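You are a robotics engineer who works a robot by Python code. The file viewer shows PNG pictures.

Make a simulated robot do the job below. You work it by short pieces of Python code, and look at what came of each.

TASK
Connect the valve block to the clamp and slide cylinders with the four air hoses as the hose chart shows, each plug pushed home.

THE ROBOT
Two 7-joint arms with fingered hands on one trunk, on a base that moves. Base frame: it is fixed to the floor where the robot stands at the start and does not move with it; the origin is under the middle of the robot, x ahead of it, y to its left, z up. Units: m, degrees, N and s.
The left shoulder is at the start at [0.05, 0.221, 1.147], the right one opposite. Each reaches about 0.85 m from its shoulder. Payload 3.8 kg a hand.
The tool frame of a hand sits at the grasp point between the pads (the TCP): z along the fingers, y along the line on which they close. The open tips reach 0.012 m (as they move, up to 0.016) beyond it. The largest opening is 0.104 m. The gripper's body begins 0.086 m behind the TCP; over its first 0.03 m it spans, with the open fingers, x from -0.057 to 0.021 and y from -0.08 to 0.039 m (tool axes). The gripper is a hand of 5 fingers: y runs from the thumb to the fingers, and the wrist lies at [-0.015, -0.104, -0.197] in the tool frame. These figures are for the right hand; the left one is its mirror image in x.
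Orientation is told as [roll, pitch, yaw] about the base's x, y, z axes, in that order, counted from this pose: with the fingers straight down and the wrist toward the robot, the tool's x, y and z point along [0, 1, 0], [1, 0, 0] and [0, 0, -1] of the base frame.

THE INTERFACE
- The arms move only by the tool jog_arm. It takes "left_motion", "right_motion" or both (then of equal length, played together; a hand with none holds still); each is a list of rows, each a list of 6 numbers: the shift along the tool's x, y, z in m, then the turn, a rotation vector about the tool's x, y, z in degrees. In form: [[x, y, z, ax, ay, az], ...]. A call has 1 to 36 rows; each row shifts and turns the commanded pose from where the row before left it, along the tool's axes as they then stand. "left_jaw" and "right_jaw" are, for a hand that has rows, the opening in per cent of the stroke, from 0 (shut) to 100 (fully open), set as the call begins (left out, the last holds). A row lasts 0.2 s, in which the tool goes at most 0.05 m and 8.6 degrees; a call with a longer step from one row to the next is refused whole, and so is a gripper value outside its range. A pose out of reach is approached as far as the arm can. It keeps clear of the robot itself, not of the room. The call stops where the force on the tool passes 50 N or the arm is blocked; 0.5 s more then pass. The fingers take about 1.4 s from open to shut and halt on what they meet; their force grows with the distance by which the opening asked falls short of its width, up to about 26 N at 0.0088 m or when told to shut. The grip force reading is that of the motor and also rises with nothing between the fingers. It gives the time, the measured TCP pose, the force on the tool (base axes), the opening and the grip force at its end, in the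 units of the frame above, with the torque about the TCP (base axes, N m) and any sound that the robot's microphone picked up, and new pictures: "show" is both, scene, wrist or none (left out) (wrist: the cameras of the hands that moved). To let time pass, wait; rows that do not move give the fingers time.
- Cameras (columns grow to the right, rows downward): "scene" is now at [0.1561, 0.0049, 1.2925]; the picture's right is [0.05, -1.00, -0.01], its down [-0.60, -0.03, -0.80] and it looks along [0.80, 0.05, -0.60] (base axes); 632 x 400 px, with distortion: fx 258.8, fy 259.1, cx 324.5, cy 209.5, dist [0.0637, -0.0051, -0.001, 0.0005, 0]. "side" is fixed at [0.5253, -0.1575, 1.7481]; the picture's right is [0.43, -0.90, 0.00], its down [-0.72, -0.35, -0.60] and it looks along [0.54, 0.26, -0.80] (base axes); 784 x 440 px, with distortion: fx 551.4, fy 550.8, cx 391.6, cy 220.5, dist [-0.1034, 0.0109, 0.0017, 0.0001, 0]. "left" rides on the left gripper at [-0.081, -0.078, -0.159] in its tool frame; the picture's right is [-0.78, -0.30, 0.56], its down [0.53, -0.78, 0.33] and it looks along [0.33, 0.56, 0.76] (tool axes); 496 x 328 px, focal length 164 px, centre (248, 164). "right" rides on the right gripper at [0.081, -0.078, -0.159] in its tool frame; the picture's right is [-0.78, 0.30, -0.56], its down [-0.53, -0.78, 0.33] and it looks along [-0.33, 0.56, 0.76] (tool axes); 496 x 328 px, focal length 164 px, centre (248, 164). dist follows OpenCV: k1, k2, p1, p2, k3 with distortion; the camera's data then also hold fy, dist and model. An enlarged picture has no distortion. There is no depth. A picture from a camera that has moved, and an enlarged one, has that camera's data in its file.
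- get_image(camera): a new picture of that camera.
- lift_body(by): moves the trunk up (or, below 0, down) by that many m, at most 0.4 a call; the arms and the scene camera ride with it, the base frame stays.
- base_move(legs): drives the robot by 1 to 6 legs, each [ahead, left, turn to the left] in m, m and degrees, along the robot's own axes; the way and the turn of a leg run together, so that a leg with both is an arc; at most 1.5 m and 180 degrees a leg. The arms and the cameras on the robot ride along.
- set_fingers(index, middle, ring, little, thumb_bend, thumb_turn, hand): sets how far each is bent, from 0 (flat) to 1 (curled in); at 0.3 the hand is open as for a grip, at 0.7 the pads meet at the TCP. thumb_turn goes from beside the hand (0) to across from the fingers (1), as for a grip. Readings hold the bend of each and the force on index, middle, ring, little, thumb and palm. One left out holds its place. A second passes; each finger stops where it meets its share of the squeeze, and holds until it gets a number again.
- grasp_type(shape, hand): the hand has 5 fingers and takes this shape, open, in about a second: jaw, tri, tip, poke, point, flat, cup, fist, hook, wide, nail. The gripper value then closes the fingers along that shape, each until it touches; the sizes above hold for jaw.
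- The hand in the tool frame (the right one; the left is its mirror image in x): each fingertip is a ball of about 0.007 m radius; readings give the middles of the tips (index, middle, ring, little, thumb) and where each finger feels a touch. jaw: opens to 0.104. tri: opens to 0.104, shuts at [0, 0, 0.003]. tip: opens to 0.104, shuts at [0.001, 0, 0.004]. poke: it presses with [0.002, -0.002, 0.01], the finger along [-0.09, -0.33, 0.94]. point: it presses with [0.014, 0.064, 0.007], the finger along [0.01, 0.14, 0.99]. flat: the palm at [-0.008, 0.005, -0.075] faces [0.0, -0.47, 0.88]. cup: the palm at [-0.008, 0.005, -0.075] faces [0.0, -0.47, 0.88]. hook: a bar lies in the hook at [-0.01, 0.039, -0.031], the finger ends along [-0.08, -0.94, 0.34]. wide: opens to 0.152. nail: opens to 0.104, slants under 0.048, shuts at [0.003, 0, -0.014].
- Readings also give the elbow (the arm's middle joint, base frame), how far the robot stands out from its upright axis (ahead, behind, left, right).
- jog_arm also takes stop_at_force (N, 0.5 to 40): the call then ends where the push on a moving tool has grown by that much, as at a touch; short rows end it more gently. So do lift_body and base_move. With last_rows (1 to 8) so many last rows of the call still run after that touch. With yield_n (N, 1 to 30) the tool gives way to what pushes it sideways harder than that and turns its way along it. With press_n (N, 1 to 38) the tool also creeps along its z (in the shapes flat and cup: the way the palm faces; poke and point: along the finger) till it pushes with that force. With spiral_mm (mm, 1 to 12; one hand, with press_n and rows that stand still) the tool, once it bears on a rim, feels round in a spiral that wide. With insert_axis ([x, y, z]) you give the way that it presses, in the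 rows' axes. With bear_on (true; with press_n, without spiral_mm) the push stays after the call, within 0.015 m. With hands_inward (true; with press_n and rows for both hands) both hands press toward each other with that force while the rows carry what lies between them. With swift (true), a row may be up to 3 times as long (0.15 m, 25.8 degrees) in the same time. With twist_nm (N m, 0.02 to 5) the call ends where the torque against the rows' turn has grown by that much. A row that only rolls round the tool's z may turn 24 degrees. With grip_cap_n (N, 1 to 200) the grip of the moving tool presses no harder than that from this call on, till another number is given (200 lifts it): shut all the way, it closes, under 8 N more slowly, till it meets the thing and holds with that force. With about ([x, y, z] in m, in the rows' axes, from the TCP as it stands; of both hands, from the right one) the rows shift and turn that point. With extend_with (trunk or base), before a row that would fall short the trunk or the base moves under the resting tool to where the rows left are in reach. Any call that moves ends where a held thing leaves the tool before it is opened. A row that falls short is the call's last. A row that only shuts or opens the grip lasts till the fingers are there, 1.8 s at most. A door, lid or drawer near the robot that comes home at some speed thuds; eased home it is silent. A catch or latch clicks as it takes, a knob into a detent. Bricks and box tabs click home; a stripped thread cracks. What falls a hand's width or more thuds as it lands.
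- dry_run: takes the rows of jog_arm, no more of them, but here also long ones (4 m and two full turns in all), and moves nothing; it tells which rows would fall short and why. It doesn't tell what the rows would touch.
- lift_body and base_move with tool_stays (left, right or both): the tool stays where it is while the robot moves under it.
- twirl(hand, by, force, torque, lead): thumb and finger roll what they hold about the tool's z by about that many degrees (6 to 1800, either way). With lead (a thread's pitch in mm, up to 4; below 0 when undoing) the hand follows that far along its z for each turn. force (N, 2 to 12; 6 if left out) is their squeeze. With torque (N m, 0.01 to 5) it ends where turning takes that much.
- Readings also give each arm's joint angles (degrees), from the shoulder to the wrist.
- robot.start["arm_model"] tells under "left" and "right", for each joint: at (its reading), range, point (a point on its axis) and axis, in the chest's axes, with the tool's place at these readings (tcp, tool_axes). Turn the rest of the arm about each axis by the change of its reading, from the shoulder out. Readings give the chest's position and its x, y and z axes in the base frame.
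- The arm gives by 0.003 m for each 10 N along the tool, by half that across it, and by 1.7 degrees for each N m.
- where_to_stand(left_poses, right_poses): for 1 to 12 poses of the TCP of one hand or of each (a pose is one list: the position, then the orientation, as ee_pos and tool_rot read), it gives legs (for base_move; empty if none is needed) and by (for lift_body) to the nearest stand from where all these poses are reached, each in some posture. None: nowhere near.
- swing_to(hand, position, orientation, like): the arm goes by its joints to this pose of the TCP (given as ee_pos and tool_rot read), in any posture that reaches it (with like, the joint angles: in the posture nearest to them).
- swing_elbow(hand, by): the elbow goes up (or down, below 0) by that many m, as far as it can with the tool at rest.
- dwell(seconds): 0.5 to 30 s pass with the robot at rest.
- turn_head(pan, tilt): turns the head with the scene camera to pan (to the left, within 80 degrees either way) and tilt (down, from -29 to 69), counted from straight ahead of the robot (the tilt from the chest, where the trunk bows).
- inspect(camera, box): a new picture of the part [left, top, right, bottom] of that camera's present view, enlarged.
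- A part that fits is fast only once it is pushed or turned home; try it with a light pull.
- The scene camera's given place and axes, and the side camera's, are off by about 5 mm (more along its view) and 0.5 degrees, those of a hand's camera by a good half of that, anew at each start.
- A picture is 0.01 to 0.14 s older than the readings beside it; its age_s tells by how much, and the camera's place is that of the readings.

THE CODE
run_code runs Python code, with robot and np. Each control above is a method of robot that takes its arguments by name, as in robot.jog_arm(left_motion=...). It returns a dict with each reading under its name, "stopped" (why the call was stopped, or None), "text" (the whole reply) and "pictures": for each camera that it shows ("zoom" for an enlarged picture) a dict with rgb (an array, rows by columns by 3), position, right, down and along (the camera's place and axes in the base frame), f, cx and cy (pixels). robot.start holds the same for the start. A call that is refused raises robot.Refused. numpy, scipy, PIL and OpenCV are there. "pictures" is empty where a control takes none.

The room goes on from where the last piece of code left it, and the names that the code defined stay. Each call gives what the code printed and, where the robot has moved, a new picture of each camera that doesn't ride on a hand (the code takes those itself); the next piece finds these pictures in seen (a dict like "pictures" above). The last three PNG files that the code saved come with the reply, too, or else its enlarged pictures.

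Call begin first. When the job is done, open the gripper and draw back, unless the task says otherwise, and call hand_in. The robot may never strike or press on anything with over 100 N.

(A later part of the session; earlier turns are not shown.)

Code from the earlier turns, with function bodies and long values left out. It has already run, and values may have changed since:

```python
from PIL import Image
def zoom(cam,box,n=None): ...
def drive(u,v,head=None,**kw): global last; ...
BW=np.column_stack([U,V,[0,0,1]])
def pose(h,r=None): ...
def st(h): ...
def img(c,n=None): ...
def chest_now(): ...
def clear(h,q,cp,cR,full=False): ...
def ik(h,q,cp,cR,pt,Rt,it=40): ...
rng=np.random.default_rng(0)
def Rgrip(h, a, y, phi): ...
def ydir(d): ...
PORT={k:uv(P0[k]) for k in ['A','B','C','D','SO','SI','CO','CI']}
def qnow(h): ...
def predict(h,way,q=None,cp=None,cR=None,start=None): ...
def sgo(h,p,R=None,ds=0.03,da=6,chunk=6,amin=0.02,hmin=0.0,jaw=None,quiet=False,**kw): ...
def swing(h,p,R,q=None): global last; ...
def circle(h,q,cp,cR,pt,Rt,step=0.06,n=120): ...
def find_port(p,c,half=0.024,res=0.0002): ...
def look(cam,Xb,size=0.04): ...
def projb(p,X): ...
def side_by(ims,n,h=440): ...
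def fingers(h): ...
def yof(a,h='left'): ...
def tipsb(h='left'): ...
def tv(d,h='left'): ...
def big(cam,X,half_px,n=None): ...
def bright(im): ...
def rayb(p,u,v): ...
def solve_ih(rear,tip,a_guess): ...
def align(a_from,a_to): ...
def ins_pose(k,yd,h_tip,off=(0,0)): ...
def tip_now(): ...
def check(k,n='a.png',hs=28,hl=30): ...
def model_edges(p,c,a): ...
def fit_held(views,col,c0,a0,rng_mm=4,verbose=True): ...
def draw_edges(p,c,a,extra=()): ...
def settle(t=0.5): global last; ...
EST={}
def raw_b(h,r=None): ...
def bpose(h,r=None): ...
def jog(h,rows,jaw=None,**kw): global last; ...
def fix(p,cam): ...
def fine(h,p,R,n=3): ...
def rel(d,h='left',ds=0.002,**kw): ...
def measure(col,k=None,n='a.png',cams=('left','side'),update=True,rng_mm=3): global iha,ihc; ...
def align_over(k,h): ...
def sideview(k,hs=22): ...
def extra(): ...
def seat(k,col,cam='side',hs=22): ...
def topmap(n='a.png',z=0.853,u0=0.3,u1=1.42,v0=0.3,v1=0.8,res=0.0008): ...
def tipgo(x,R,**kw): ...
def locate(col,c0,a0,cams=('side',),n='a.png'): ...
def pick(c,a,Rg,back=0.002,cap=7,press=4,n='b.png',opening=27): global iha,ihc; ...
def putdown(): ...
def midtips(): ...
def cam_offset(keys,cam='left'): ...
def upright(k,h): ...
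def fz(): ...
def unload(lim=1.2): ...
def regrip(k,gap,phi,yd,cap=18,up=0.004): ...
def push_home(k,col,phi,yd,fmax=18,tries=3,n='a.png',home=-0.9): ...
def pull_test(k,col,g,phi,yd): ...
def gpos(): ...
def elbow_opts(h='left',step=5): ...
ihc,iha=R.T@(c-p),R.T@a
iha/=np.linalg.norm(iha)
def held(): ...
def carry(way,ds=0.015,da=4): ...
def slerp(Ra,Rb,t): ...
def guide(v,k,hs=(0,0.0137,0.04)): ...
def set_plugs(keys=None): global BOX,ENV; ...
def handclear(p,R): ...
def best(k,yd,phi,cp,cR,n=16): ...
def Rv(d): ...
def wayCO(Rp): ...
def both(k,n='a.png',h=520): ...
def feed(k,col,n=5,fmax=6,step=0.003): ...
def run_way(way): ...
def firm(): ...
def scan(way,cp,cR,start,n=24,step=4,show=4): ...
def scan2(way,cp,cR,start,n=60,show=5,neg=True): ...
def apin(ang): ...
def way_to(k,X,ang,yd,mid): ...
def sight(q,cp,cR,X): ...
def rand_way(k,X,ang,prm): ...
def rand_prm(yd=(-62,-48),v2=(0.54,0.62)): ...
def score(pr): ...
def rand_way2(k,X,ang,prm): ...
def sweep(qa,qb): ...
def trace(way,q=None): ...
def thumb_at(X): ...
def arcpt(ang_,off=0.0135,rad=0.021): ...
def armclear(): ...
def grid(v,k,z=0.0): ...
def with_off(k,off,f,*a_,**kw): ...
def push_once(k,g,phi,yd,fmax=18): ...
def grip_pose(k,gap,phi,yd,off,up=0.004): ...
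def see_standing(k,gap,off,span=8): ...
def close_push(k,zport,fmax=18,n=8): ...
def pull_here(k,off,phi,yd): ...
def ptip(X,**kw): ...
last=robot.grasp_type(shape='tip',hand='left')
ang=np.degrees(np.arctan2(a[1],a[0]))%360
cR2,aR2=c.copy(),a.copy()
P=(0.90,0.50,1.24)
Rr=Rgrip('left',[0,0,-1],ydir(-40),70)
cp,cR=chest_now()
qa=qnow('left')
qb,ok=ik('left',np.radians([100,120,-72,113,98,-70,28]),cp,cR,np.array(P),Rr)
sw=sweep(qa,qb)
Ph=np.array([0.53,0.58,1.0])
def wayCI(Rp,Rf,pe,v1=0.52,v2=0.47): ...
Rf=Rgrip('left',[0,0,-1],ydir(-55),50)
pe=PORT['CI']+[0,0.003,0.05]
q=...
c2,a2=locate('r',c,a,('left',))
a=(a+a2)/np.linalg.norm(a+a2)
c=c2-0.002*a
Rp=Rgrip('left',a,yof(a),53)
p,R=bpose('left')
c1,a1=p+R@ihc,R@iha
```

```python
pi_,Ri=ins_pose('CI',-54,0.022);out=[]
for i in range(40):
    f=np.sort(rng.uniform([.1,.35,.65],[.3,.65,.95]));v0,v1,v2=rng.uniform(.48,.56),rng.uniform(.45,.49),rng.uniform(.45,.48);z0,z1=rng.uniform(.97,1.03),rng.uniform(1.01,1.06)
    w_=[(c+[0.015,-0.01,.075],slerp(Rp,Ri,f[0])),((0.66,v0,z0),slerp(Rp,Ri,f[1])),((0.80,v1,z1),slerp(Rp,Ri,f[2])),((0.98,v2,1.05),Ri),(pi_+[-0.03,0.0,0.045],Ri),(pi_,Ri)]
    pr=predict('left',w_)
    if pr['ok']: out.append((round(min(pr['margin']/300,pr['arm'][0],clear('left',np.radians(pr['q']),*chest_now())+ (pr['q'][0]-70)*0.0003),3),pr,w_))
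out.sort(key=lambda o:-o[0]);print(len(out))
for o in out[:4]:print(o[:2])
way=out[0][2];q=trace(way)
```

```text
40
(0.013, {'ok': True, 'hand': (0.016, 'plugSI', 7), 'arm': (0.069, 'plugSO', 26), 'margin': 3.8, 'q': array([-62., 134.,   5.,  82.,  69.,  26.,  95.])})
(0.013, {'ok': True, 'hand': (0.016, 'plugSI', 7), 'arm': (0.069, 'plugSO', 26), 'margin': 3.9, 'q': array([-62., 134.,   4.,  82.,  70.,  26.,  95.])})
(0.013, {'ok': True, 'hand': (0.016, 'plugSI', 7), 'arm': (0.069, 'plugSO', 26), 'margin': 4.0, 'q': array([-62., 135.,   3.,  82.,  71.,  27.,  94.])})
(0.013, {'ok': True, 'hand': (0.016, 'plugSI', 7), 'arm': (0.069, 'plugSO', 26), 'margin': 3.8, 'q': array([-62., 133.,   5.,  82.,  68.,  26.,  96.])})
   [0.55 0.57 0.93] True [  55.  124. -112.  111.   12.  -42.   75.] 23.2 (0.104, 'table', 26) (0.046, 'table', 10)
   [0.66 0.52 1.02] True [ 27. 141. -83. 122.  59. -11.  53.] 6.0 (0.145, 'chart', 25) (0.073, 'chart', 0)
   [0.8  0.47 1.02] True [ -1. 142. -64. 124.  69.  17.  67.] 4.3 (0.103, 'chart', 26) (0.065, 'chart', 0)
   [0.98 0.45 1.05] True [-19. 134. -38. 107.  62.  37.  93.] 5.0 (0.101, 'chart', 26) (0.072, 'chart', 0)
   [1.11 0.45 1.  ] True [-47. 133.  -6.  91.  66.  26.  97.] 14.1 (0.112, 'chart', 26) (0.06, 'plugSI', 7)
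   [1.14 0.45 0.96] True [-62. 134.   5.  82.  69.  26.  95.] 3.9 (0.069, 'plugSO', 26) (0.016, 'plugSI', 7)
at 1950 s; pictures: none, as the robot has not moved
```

```python
cp,cR=chest_now();P1=c+[0.01,-0.005,.09];R1=slerp(Rp,Ri,0.12)
pr=predict('left',[(P1,R1)]);q1,_=ik('left',np.radians(pr['q']),cp,cR,P1,R1)
C_=[q for q in circle('left',q1,cp,cR,P1,R1,n=25) if q[0]>=q1[0]];C_.sort(key=lambda q:q[0])
cands=[]
for i in range(14):
    f=np.sort(rng.uniform([.3,.65],[.65,.95]));v0,v1,v2=rng.uniform(.50,.57),rng.uniform(.47,.52),rng.uniform(.46,.49);z0,z1=rng.uniform(.97,1.02),rng.uniform(1.01,1.05)
    cands.append([((0.66,v0,z0),slerp(Rp,Ri,f[0])),((0.80,v1,z1),slerp(Rp,Ri,f[1])),((0.98,v2,1.05),Ri),(pi_+[-0.03,0.0,0.045],Ri),(pi_,Ri)])
for q in C_[::3]:
    rs=[predict('left',w_,q=q) for w_ in cands]
    good=[(r['margin'],i,r['q'].astype(int).tolist()) for i,r in enumerate(rs) if r['ok'] and r['q'][0]>45 and r['q'][5]<0]
    print(np.degrees(q).round(),len(good),sorted(good)[::-1][:3])
```

```text
[  56.  124. -111.  112.   12.  -47.   73.] 5 [(15.4, 11, [61, 72, -84, 82, 122, -22, 4]), (14.7, 13, [66, 73, -89, 82, 125, -21, 2]), (11.8, 0, [64, 73, -88, 82, 124, -21, 3])]
[  63.  126. -114.  112.   13.  -48.   67.] 6 [(16.2, 11, [67, 73, -91, 82, 126, -20, 2]), (15.4, 13, [70, 72, -95, 82, 129, -20, 0]), (14.8, 4, [58, 72, -80, 82, 120, -22, 5])]
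[  71.  128. -117.  112.   13.  -49.   61.] 11 [(15.9, 11, [72, 72, -98, 82, 130, -19, -1]), (15.9, 2, [70, 72, -95, 82, 128, -20, 0]), (15.8, 1, [60, 72, -82, 82, 121, -22, 4])]
[  78.  131. -120.  112.   13.  -50.   55.] 14 [(14.7, 11, [78, 72, -105, 82, 135, -18, -4]), (14.6, 13, [80, 72, -108, 82, 137, -18, -6]), (14.4, 2, [75, 72, -101, 82, 133, -19, -3])]
[  85.  134. -122.  112.   13.  -51.   49.] 14 [(12.9, 13, [85, 71, -114, 82, 143, -17, -9]), (12.9, 11, [83, 72, -112, 82, 141, -17, -8]), (12.4, 2, [80, 72, -108, 82, 138, -18, -6])]
[  92.  137. -123.  112.   13.  -53.   42.] 14 [(10.1, 13, [89, 71, -119, 82, 149, -16, -14]), (10.1, 11, [88, 71, -118, 82, 147, -16, -13]), (9.9, 2, [85, 71, -114, 82, 143, -17, -10])]
[  99.  140. -124.  112.   13.  -54.   35.] 14 [(7.0, 11, [92, 70, -124, 82, 154, -15, -17]), (6.9, 13, [93, 70, -125, 82, 155, -15, -19]), (6.8, 0, [91, 70, -122, 82, 152, -16, -16])]
[ 106.  144. -125.  112.   12.  -55.   28.] 14 [(3.4, 7, [93, 70, -125, 82, 155, -15, -18]), (3.4, 2, [94, 70, -126, 82, 157, -15, -20]), (3.3, 6, [93, 70, -126, 82, 156, -15, -19])]
at 1950 s; pictures: none, as the robot has not moved
```

```python
carry([(P1,R1)],ds=0.012,da=3)
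qa=qnow('left');qb,ok=ik('left',np.radians([83,133,-121,112,13,-51,50]),cp,cR,P1,R1);print(np.degrees(qa).round(),np.degrees(qb).round(),sweep(qa,qb))
swing('left',P1,R1,np.degrees(qb));fingers('left');assert held()>0.02
rs=[predict('left',w_) for w_ in cands]
good=sorted([(r['margin'],i,r['q'].astype(int).tolist(),r['arm'],r['hand']) for i,r in enumerate(rs) if r['ok'] and r['q'][0]>45 and r['q'][5]<0])[::-1]
for g_ in good[:6]:print(g_,[np.round(w[0],2).tolist() for w in cands[g_[1]][:3]])
print(len(good))
```

```text
left open 0.0055 grip 3.9 tips [0.0002, 0.0135, 0.0044] [-0.0005, -0.0102, 0.0032] ff [5.6, 0.0, 0.0, 0.0, 5.7, 0.1] F [-0.1 -0.4 -0.1]
[  54.  124. -110.  112.   13.  -47.   74.] [  83.  133. -121.  112.   13.  -51.   50.] (array([0.54, 0.58, 0.95]), array([0.54, 0.58, 0.96]), (0.106, 'chart', 0), (0.134, 'chart', 25))
left t 1955.5 p [0.5451 0.5769 0.947 ] x [-0.66  0.32  0.68] y [ 0.39  0.92 -0.05] z [-0.64  0.23 -0.74] F [-0.3  0.3  0.3] open 0.0055 g 4.7 elb [0.457 0.238 1.311] q [81.2, 132.4, -120.6, 111.9, 13.2, -50.6, 52.1]
[(0.105, 'chart', 0), (0.133, 'chart', 25)]
left open 0.0055 grip 4.7 tips [0.0002, 0.0135, 0.0044] [-0.0005, -0.0102, 0.0032] ff [5.7, 0.0, 0.0, 0.1, 5.8, 0.0] F [-0.3  0.3  0.3]
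(13.8, 13, [82, 72, -110, 83, 139, -17, -7], (0.069, 'plugSO', 26), (0.016, 'plugSI', 7)) [[0.66, 0.55, 0.98], [0.8, 0.52, 1.05], [0.98, 0.48, 1.05]]
(13.7, 11, [80, 72, -108, 83, 137, -18, -6], (0.069, 'plugSO', 26), (0.016, 'plugSI', 7)) [[0.66, 0.56, 1.0], [0.8, 0.51, 1.03], [0.98, 0.48, 1.05]]
(13.3, 2, [77, 73, -104, 83, 134, -18, -4], (0.069, 'plugSO', 26), (0.016, 'plugSI', 7)) [[0.66, 0.55, 0.98], [0.8, 0.51, 1.03], [0.98, 0.48, 1.05]]
(13.0, 7, [72, 73, -98, 83, 130, -19, -1], (0.069, 'plugSO', 26), (0.016, 'plugSI', 7)) [[0.66, 0.56, 0.99], [0.8, 0.49, 1.03], [0.98, 0.46, 1.05]]
(13.0, 1, [69, 73, -93, 83, 127, -20, 1], (0.069, 'plugSO', 26), (0.016, 'plugSI', 7)) [[0.66, 0.55, 0.98], [0.8, 0.5, 1.04], [0.98, 0.46, 1.05]]
(12.7, 6, [75, 73, -102, 83, 133, -19, -3], (0.069, 'plugSO', 26), (0.016, 'plugSI', 7)) [[0.66, 0.55, 0.99], [0.8, 0.47, 1.05], [0.98, 0.48, 1.05]]
14
at 1956 s; pictures: scene, side
```

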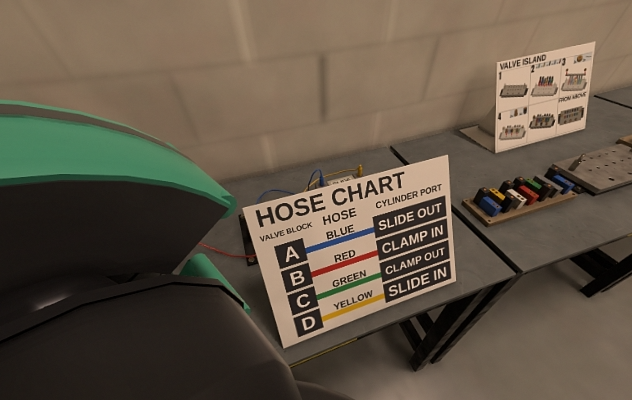

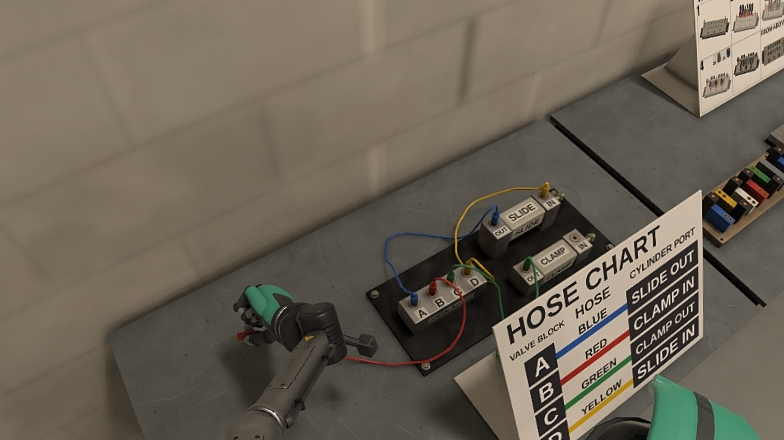

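```python
way=cands[6];ims=[]
for w_ in way[:4]:
    carry([w_],ds=0.014,da=3.5);print(np.degrees(qnow('left')).round());ims.append(zoom('side',[330,160,650,420])['rgb'])
side_by(ims[1:],'a.png',340);Image.fromarray(bright(img('left')['rgb'])).resize((992,656)).save('b.png')
dt=cam_offset(['CI'])
```

```text
left open 0.0055 grip 4.3 tips [0.0003, 0.0143, 0.0053] [-0.0002, -0.0083, 0.0031] ff [5.4, 0.0, 0.1, 0.0, 5.2, 0.1] F [-0.4 -0.3  0.3]
[  66.  132. -101.  109.   90.  -27.    3.]
left open 0.0055 grip 4.8 tips [0.0003, 0.0143, 0.0053] [-0.0002, -0.0083, 0.0031] ff [5.2, 0.0, 0.0, 0.0, 5.2, 0.1] F [ 0.2 -0.3 -0.6]
[ 82. 132. -99. 114. 122. -43. -13.]
left open 0.005 grip 4.4 tips [0.0003, 0.0143, 0.0053] [-0.0002, -0.0083, 0.0031] ff [5.6, 0.0, 0.0, 0.1, 5.7, 0.1] F [-0.1 -0.1 -1.1]
[  88.  103. -104.   99.  131.  -36.   -7.]
left open 0.0038 grip 3.7 tips [0.0003, 0.0135, 0.0048] [0.001, -0.0104, 0.0033] ff [5.2, 0.1, 0.0, 0.0, 5.3, 0.1] F [-0.1  0.2 -0.3]
[  83.   81. -105.   91.  126.  -22.    5.]
  cam off [0. 0. 0.] [('CI', 0.32, [0.3, -1.6])]
at 1972 s; pictures: scene, side, a.png, b.png
```

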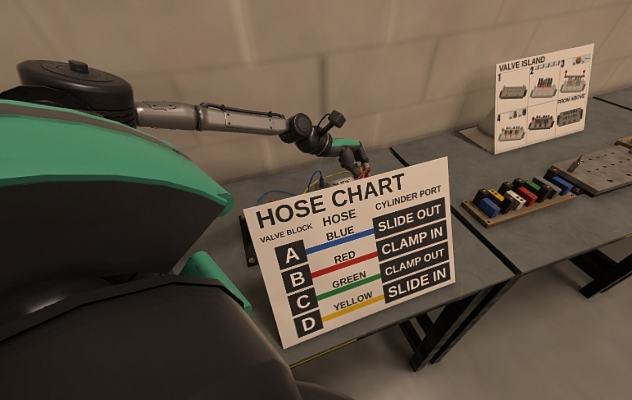

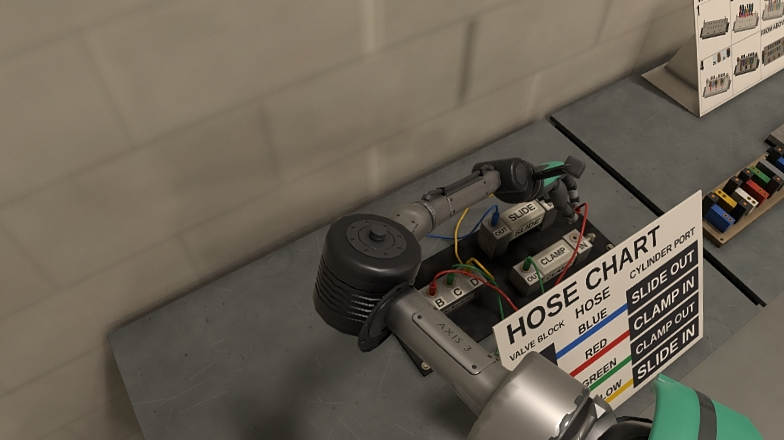

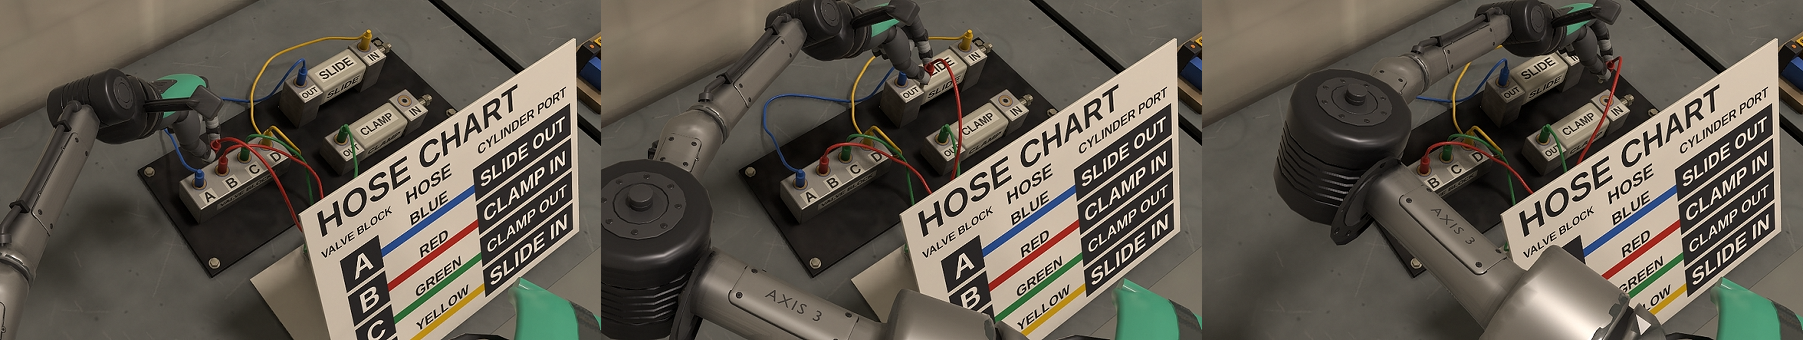

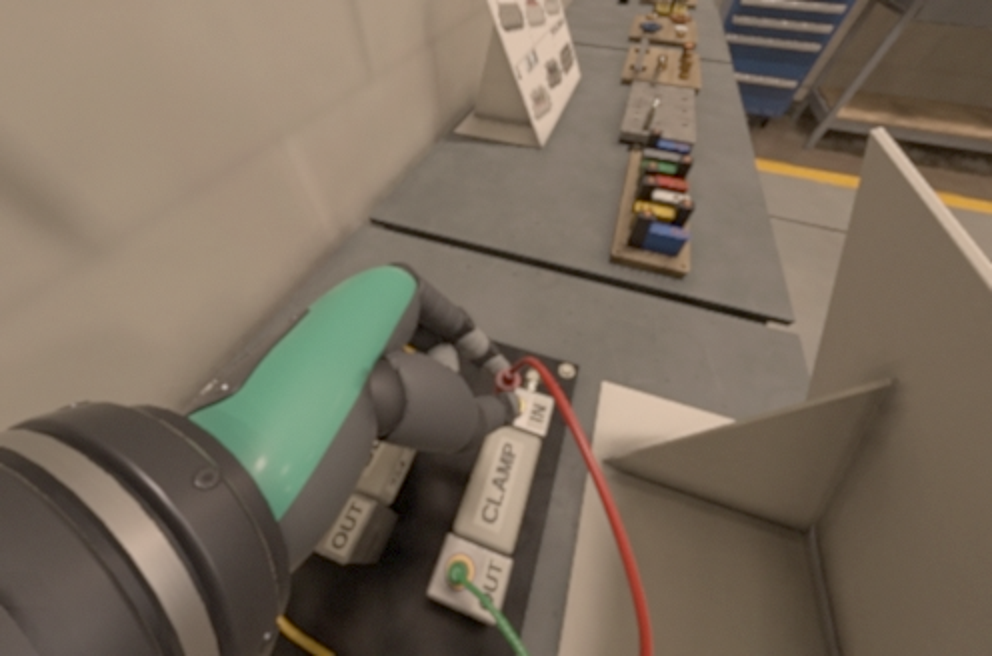

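```python
BIAS=np.zeros(3)
def raw_b(h,r=None):
    p,R=pose(h,r);return BW.T@p+(BIAS if h=='left' else 0),BW.T@R
obs=[]
def obs_ci():
    z=look('left',PORT['CI'],0.03);X,mv,_=find_port(z,PORT['CI'],half=0.019,res=0.0001);o=BW.T@z['position']
    print('CI',round(mv,2),((X-PORT['CI'])*1000).round(1),((X-o)/np.linalg.norm(X-o)).round(2))
    if mv>0.72:obs.append((o,X,PORT['CI']))
    return z
pw=way[3][0];ims=[]
for d_ in([-0.012,0.025,-0.005],[-0.06,0.012,-0.012]):
    print(predict('left',[(pw+d_,Ri)]))
    carry([(pw+d_,Ri)],ds=0.008);settle();ims.append(bright(obs_ci()['rgb']))
    o_,im=see_standing('CO',-0.5,[0,0,0],6);ims.append(im)
    cc=PORT['CO']+[0,0,0.0127];obs.append((BW.T@big('left',cc,34)['position'],cc+o_,cc))
side_by(ims,'a.png',300)
A_=np.eye(3)*0.01;b_=np.zeros(3)
for o,X,T in obs:
    d=(X-o)/np.linalg.norm(X-o);M=np.eye(3)-np.outer(d,d);A_+=M;b_+=M@(T-X)
dt=np.linalg.solve(A_,b_);print('hand offset mm',(dt*1000).round(1),[round(float(np.linalg.norm(np.cross((X-o)/np.linalg.norm(X-o),T-X-dt)))*1000,1) for o,X,T in obs])
```

```text
{'ok': True, 'hand': (0.052, 'plugSO', 9), 'arm': (0.103, 'chart', 20), 'margin': 29.6, 'q': array([  80.,   81., -102.,   86.,  134.,  -25.,   -6.])}
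left open 0.0044 grip 4.7 tips [0.0003, 0.0135, 0.0048] [0.0003, -0.0086, 0.003] ff [5.6, 0.0, 0.0, 0.0, 5.6, 0.0] F [ 0.1 -0.4 -0.8]
CI 0.56 [ 1.2 -1.6  0. ] [ 0.43 -0.02 -0.9 ]
standing plug offset mm 1.6 -2.0 score 0.65
{'ok': True, 'hand': (0.029, 'plugSO', 7), 'arm': (0.101, 'chart', 21), 'margin': 27.4, 'q': array([  78.,   89., -103.,   94.,  137.,  -23.,  -10.])}
left open 0.0044 grip 4.4 tips [0.0003, 0.0135, 0.0048] [0.0003, -0.0086, 0.003] ff [5.7, 0.0, 0.0, 0.0, 5.7, 0.0] F [0.7 0.4 0.4]
CI 0.73 [ 2.2 -1.3  0. ] [ 0.56  0.02 -0.83]
standing plug offset mm -2.8 -2.4 score 0.57
hand offset mm [ 0.4  1.9 -2.1] [2.0, 1.1, 2.8]
at 1981 s; pictures: scene, side, a.png
```

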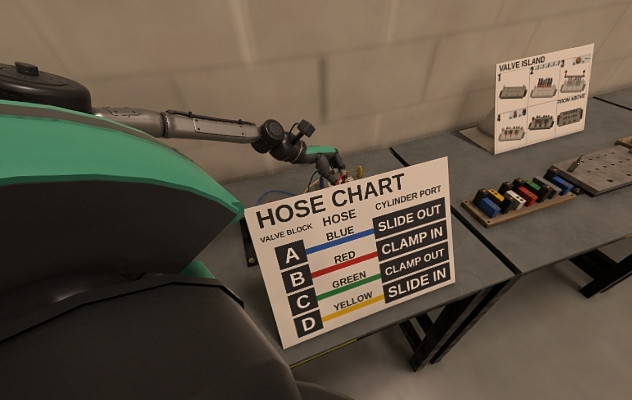

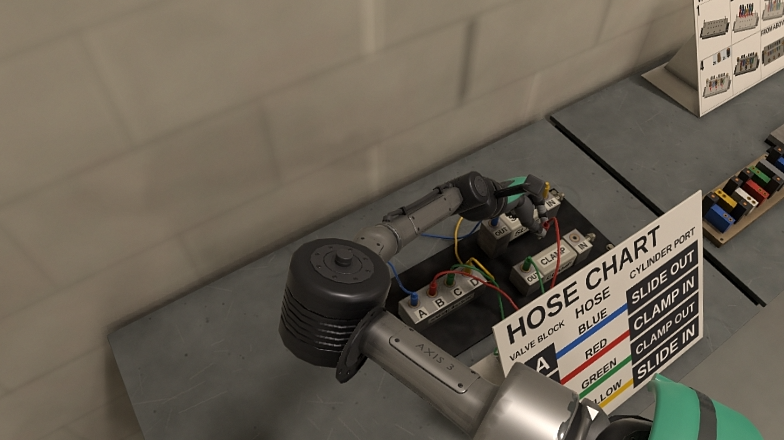

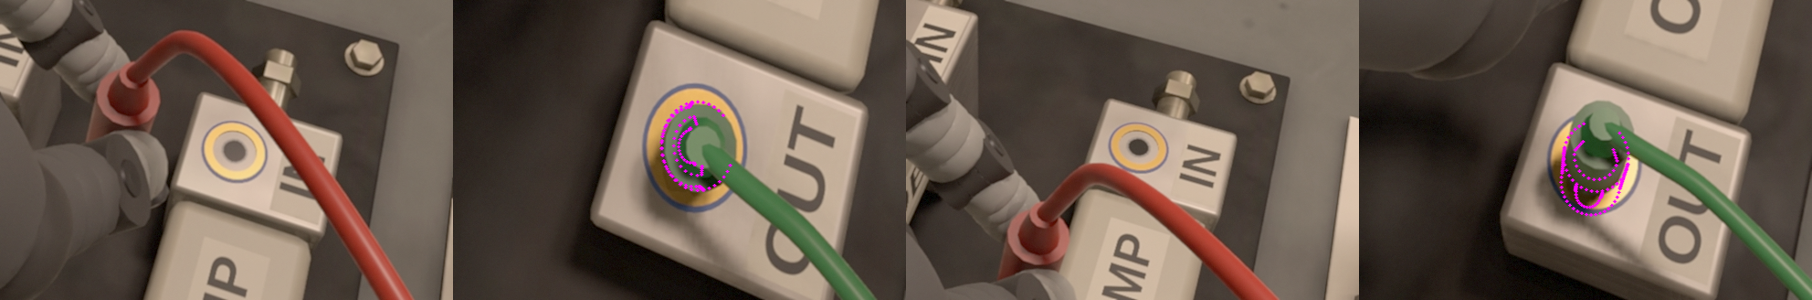

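```python
BIAS=np.array([-0.0015,0.0017,-0.0005]);EST.pop('left',None)
pi_,Ri=ins_pose('CI',-54,0.018)
carry([(pi_+[-0.02,-0.003,0.035],Ri),(pi_,Ri)],ds=0.008);fine('left',pi_,Ri,1);settle()
print(clear('left',qnow('left'),*chest_now(),1),np.degrees(qnow('left')).round())
vs=measure('r',None,rng_mm=4);print('tip',((tip_now()[0]-PORT['CI'])*1000).round(1),midtips())
```

```text
left open 0.0044 grip 4.2 tips [0.0003, 0.0135, 0.0048] [0.0003, -0.0086, 0.003] ff [5.6, 0.1, 0.0, 0.0, 5.7, 0.1] F [-0.6 -0.1  0. ]
left open 0.0044 grip 4.3 tips [0.0003, 0.0135, 0.0048] [0.0003, -0.0086, 0.003] ff [5.6, 0.0, 0.0, 0.0, 5.7, 0.1] F [-0.5 -0.1  0.1]
[(0.016, 'plugSI', 7), (0.067, 'plugSO', 26)] [  75.   72. -102.   82.  134.  -18.   -4.]
[(np.float64(3.67), [0.3, -1.1, -1.6, 1.4, -0.9]), (np.float64(3.68), [0.7, -0.9, -2.0, 1.3, -1.0]), (np.float64(3.75), [1.1, -0.9, -1.7, 1.3, -1.6])]
in hand [0.0007 0.0013 0.009 ] [ 0.6639 -0.0012  0.7478] axis [-0.048  0.067 -0.997]
tip [-0.8  0.4 16.1] [0.0003 0.0024 0.0039]
at 1989 s; pictures: scene, side, a.png
```

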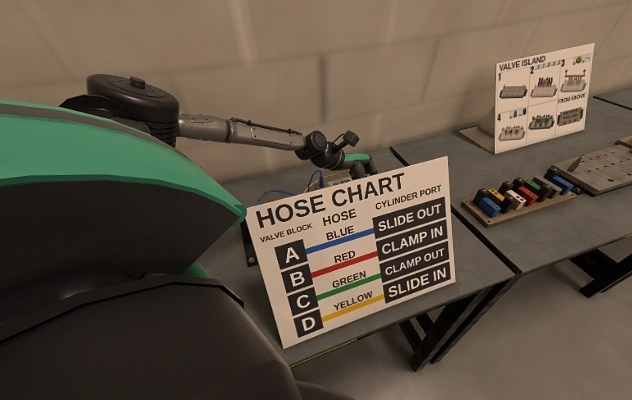

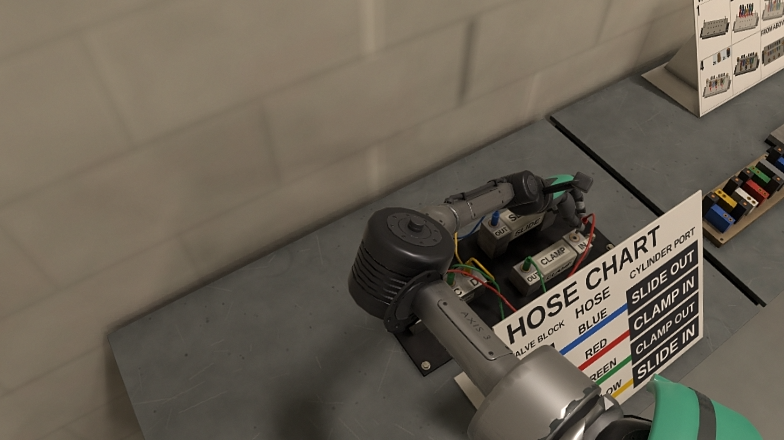

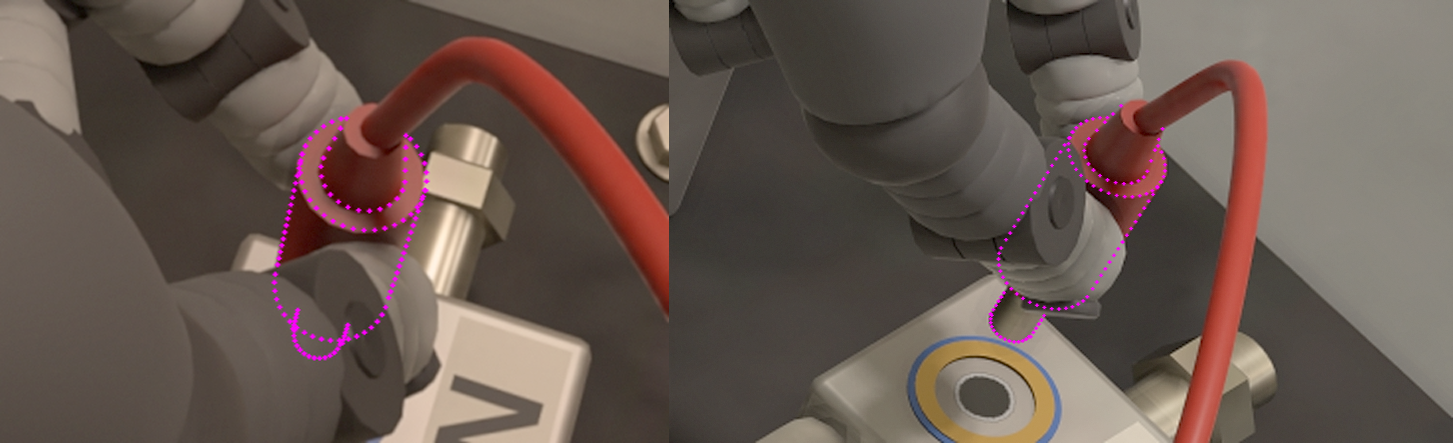

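```python
upright('CI',.010);settle()
vs=measure('r',None,n='b.png');print('tip',((tip_now()[0]-PORT['CI'])*1000).round(1))
align_over('CI',.004);settle();fingers('left');both('CI');print(clear('left',qnow('left'),*chest_now(),1),handclear(*bpose('left')),handclear(bpose('left')[0]-[0,0,.009],bpose('left')[1]))
p,R=bpose('left');print([(p+R@np.array(t)).round(3) for t in last['left_fingertips']])
side_by([bright(big('side',PORT['CI']+[-0.04,0.06,0.04],45)['rgb'])],'c.png',500)
```

```text
[(np.float64(3.92), [-0.2, -0.1, 0.5, 0.3, -0.1]), (np.float64(3.94), [-0.5, -0.2, 0.9, 0.3, -0.0]), (np.float64(4.08), [1.6, 0.4, 1.7, 1.5, 3.0])]
in hand [0.0004 0.0011 0.0086] [0.6741 0.003  0.7387] axis [-0.005  0.022 -1.   ]
tip [-0.7  0.7 10.5]
left open 0.0042 grip 4.6 tips [-0.0008, 0.0139, 0.0045] [-0.001, -0.0093, 0.0042] ff [5.2, 0.0, 0.0, 0.0, 5.3, 0.1] F [ 0.2 -0.5  1. ]
tip [ 0.1 -0.2  4. ] [-0.005  0.022 -1.   ]
[(0.011, 'slide', 7), (0.044, 'plugSO', 26)] (0.01, 'slide', 7) (0.001, 'slide', 7)
[array([1.15 , 0.459, 0.938]), array([1.108, 0.486, 0.977]), array([1.096, 0.499, 0.971]), array([1.089, 0.508, 0.968]), array([1.131, 0.445, 0.938])]
at 1998 s; pictures: scene, side, b.png, a.png, c.png
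```

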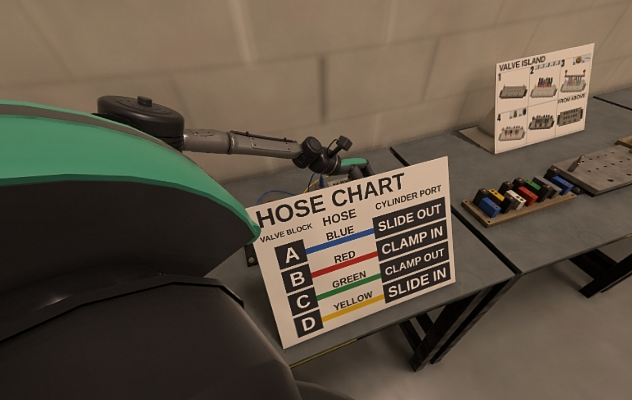

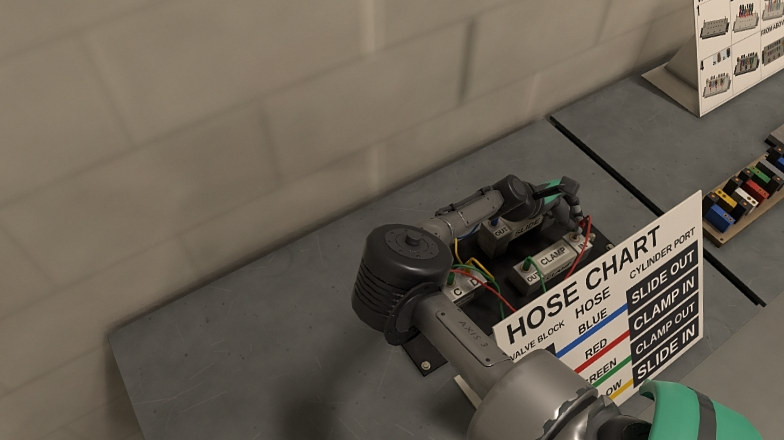

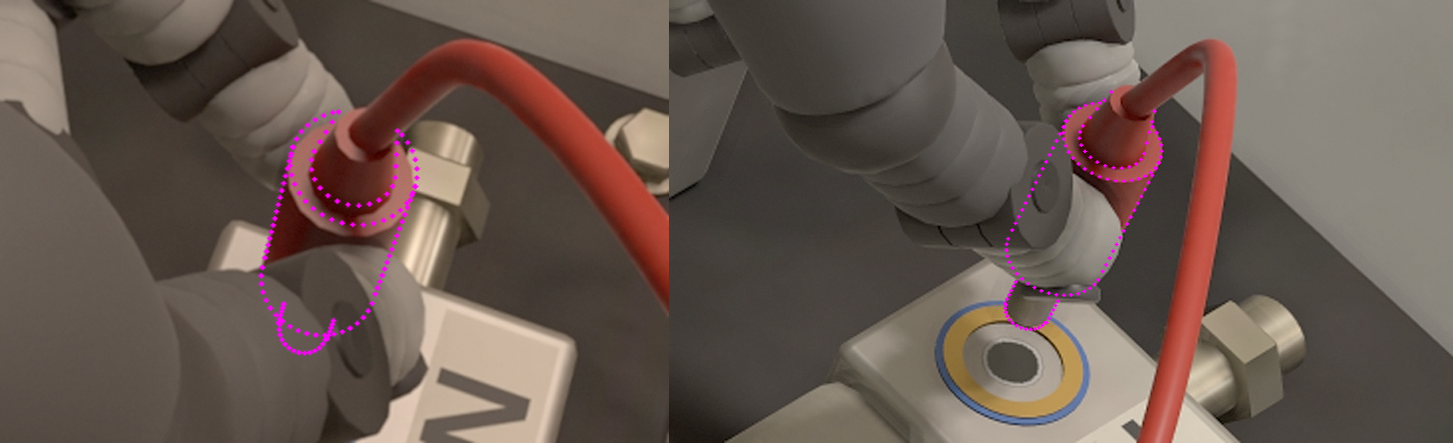

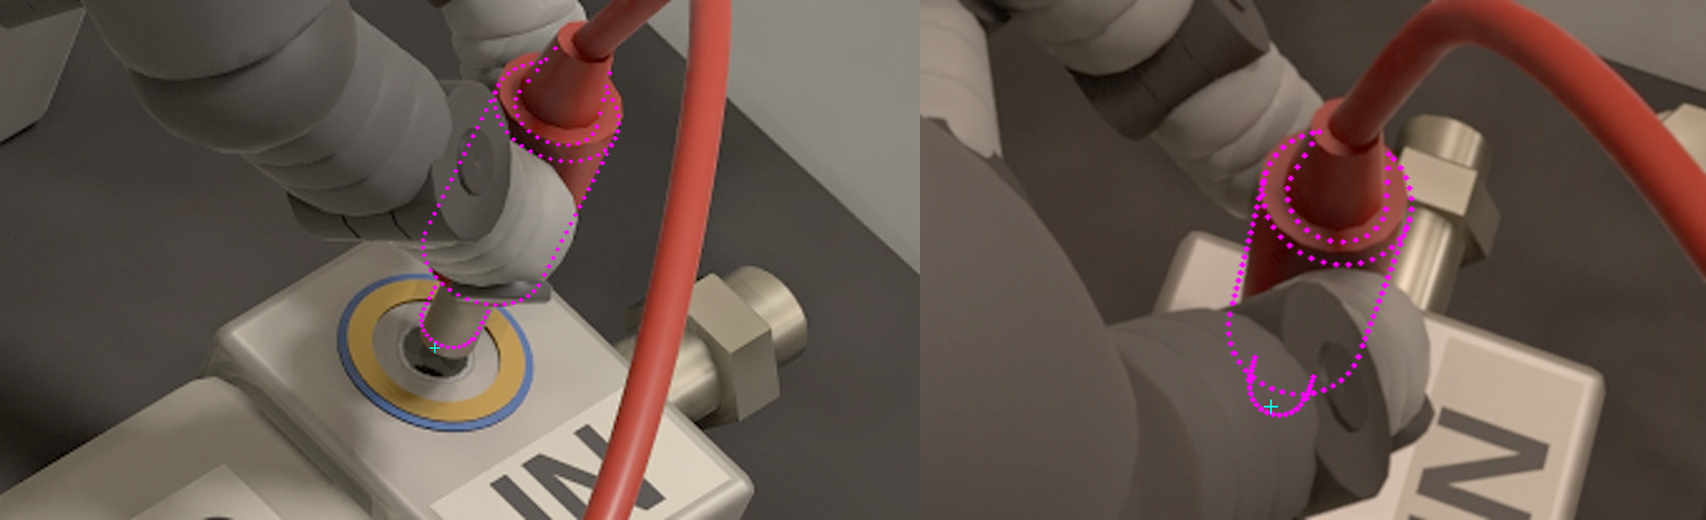

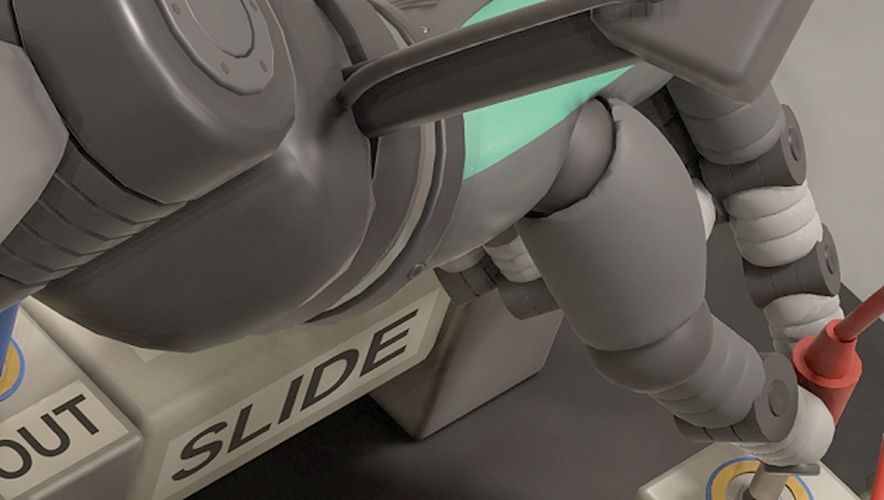

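```python
settle(1.0);print(BW.T@np.array(last['left_mean force']));fingers('left')
vs=measure('r',None,n='b.png');print('tip',((tip_now()[0]-PORT['CI'])*1000).round(1))
v1=big('side',PORT['CI']+[0,0,0.006],11)
side_by([bright(v1['rgb'])],'a.png',560);print(projb(v1,np.array([PORT['CI'],PORT['CI']+[.001,0,0],PORT['CI']+[0,.001,0],PORT['CI']+[0,0,.001]]))*560/443)
```

```text
[ 0.0943 -0.0013 -0.26  ]
left open 0.0042 grip 4.2 tips [0.0001, 0.0128, 0.0055] [0.0007, -0.0094, 0.0029] ff [5.2, 0.0, 0.1, 0.0, 5.3, 0.0] F [ 0.   0.5 -0.7]
[(np.float64(3.73), [-1.7, -0.2, 1.5, -0.1, -0.2]), (np.float64(3.73), [-1.9, -0.3, 1.8, -0.0, -0.2]), (np.float64(3.76), [-2.0, -0.4, 2.2, 0.1, -0.2])]
in hand [-0.     -0.0004  0.0069] [ 0.6771 -0.0078  0.7359] axis [-0.017  0.019 -1.   ]
tip [-2.  -0.5  5.5]
[[489.6213 328.2369]
 [496.8914 323.8552]
 [482.5707 321.4155]
 [492.2807 322.4971]]
at 2003 s; pictures: scene, side, b.png, a.png
```

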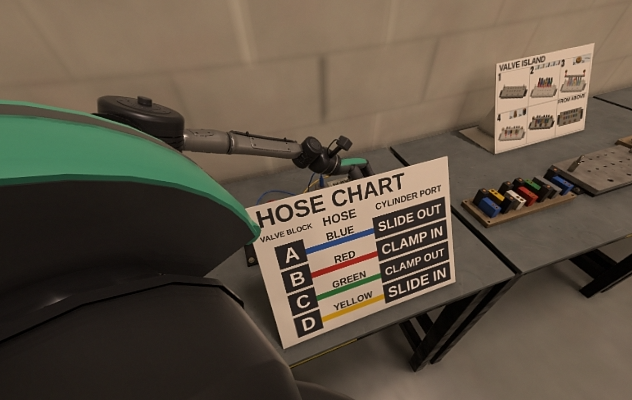

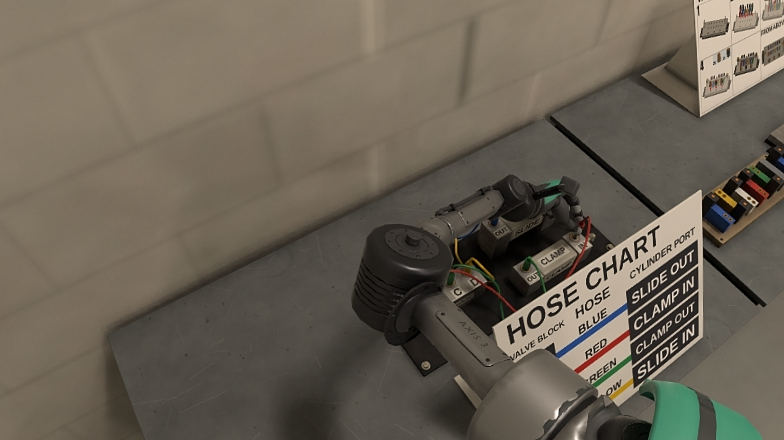

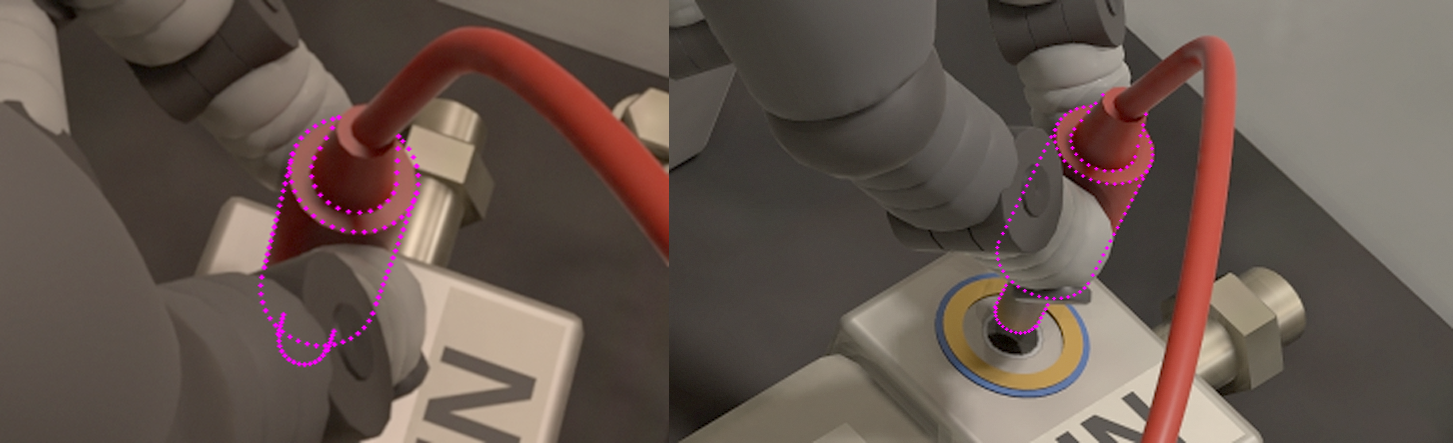

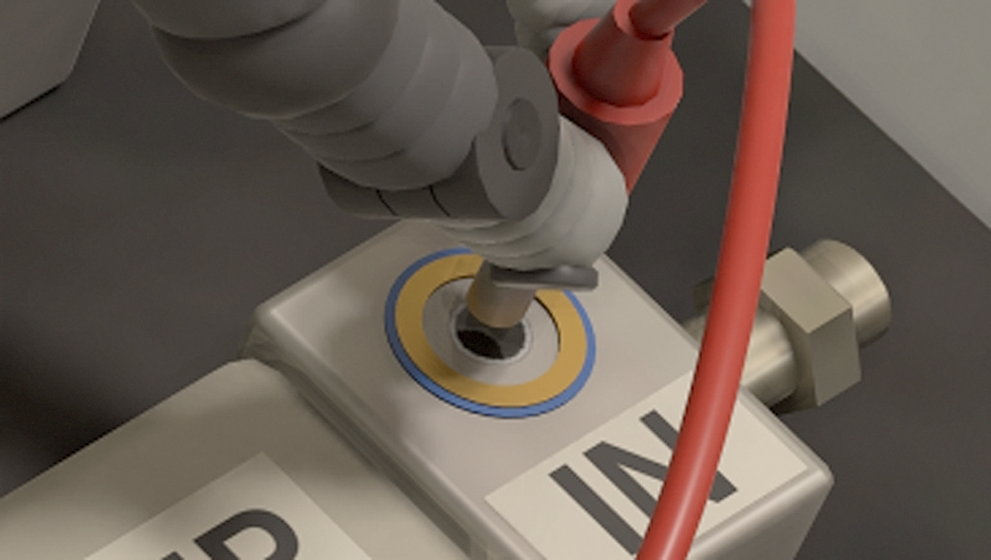

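```python
import inspect as _i
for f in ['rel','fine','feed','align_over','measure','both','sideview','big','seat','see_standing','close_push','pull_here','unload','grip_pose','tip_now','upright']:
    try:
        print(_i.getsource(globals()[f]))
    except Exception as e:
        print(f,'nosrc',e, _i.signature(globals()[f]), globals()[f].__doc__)
print(st())
```

```text
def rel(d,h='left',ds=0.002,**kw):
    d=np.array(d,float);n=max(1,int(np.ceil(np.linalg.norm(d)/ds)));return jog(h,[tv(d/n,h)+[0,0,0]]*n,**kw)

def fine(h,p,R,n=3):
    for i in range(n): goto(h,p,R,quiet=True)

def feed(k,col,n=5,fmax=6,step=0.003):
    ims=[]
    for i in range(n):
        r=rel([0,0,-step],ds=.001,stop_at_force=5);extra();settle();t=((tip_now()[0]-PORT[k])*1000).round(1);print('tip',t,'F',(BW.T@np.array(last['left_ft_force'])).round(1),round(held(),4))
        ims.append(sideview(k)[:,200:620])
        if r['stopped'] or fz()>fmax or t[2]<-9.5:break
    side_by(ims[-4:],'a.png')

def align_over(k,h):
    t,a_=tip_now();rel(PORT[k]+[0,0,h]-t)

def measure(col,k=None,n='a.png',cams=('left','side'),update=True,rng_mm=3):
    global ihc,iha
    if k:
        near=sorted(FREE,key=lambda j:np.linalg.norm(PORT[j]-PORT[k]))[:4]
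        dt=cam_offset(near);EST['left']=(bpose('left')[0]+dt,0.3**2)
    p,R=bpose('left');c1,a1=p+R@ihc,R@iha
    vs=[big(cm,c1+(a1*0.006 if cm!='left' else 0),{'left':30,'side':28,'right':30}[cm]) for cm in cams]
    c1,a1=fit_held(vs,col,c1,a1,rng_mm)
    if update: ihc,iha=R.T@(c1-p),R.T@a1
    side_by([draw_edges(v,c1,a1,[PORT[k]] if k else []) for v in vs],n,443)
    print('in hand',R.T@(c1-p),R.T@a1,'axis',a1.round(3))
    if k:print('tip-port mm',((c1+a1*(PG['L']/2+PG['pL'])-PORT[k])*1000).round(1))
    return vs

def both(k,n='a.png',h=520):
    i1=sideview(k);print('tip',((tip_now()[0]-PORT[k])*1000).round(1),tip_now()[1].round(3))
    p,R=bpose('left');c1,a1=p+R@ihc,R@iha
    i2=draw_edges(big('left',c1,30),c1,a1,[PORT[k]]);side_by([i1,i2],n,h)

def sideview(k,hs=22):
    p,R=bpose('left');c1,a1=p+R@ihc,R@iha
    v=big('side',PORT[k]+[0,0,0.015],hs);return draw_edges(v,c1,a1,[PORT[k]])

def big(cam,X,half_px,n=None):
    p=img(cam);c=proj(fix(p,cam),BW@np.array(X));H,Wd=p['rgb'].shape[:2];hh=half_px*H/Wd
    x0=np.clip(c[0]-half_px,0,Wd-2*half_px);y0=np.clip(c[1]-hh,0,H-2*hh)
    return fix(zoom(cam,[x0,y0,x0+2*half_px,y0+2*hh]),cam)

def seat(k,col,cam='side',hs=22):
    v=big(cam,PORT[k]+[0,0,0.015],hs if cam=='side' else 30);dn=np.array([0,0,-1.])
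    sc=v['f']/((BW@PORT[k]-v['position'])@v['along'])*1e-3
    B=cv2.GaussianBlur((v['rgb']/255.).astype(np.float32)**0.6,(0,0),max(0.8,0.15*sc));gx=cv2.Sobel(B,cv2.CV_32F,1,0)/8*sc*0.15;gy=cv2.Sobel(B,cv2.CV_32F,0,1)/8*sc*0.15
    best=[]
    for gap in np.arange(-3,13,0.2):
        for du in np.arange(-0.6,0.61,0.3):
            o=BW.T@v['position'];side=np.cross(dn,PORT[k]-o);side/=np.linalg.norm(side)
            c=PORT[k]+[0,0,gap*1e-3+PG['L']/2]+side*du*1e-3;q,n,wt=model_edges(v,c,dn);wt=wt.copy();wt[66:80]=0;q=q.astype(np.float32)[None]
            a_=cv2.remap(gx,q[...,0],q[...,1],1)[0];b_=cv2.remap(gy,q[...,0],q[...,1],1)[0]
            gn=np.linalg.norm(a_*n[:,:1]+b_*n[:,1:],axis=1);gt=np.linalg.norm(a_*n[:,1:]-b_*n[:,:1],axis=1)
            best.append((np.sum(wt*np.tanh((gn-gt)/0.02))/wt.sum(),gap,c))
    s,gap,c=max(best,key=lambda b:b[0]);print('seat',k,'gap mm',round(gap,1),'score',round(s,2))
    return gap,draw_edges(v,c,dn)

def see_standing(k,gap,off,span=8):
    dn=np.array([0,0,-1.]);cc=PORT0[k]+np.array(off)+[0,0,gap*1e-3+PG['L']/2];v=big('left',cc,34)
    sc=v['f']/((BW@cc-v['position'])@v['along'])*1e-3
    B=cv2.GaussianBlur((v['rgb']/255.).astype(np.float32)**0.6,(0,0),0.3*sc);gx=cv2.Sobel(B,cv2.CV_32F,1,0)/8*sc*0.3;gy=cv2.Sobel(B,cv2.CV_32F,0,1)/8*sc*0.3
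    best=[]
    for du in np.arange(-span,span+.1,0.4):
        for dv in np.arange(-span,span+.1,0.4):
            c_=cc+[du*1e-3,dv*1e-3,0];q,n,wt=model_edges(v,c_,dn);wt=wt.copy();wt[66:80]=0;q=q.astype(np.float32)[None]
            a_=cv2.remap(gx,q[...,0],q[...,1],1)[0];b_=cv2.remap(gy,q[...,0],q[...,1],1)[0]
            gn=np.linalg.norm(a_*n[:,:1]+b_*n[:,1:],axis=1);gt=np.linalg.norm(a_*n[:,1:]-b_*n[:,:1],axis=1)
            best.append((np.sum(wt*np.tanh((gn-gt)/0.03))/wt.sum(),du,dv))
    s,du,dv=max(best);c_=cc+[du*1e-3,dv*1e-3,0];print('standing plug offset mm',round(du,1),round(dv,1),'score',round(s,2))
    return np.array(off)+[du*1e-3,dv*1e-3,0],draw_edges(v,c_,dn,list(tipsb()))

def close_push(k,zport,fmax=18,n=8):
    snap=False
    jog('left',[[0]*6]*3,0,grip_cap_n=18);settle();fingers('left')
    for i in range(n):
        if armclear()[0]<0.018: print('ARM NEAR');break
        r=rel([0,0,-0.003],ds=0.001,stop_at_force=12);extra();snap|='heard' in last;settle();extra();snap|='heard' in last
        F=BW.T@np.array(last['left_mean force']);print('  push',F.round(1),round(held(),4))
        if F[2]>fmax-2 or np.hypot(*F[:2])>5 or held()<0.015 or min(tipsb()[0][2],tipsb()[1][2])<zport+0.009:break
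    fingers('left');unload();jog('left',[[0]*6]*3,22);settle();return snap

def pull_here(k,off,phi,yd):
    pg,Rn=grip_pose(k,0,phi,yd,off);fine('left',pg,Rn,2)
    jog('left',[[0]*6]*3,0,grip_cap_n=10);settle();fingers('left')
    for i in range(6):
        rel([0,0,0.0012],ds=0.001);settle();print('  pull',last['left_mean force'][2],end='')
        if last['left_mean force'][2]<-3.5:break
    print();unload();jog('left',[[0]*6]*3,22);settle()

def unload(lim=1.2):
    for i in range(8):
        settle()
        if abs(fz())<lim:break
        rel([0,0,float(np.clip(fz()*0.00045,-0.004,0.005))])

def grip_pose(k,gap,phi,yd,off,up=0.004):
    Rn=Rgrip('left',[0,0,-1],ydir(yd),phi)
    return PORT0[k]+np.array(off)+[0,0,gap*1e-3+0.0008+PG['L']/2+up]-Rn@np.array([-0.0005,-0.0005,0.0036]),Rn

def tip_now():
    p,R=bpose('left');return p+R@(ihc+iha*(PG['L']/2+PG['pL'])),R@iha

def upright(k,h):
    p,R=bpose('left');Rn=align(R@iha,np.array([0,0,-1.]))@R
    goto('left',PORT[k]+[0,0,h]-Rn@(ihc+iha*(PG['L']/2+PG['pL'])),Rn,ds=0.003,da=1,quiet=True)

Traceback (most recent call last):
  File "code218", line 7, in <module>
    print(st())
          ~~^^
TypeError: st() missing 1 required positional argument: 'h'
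at 2003 s; pictures: none, as the robot has not moved
```

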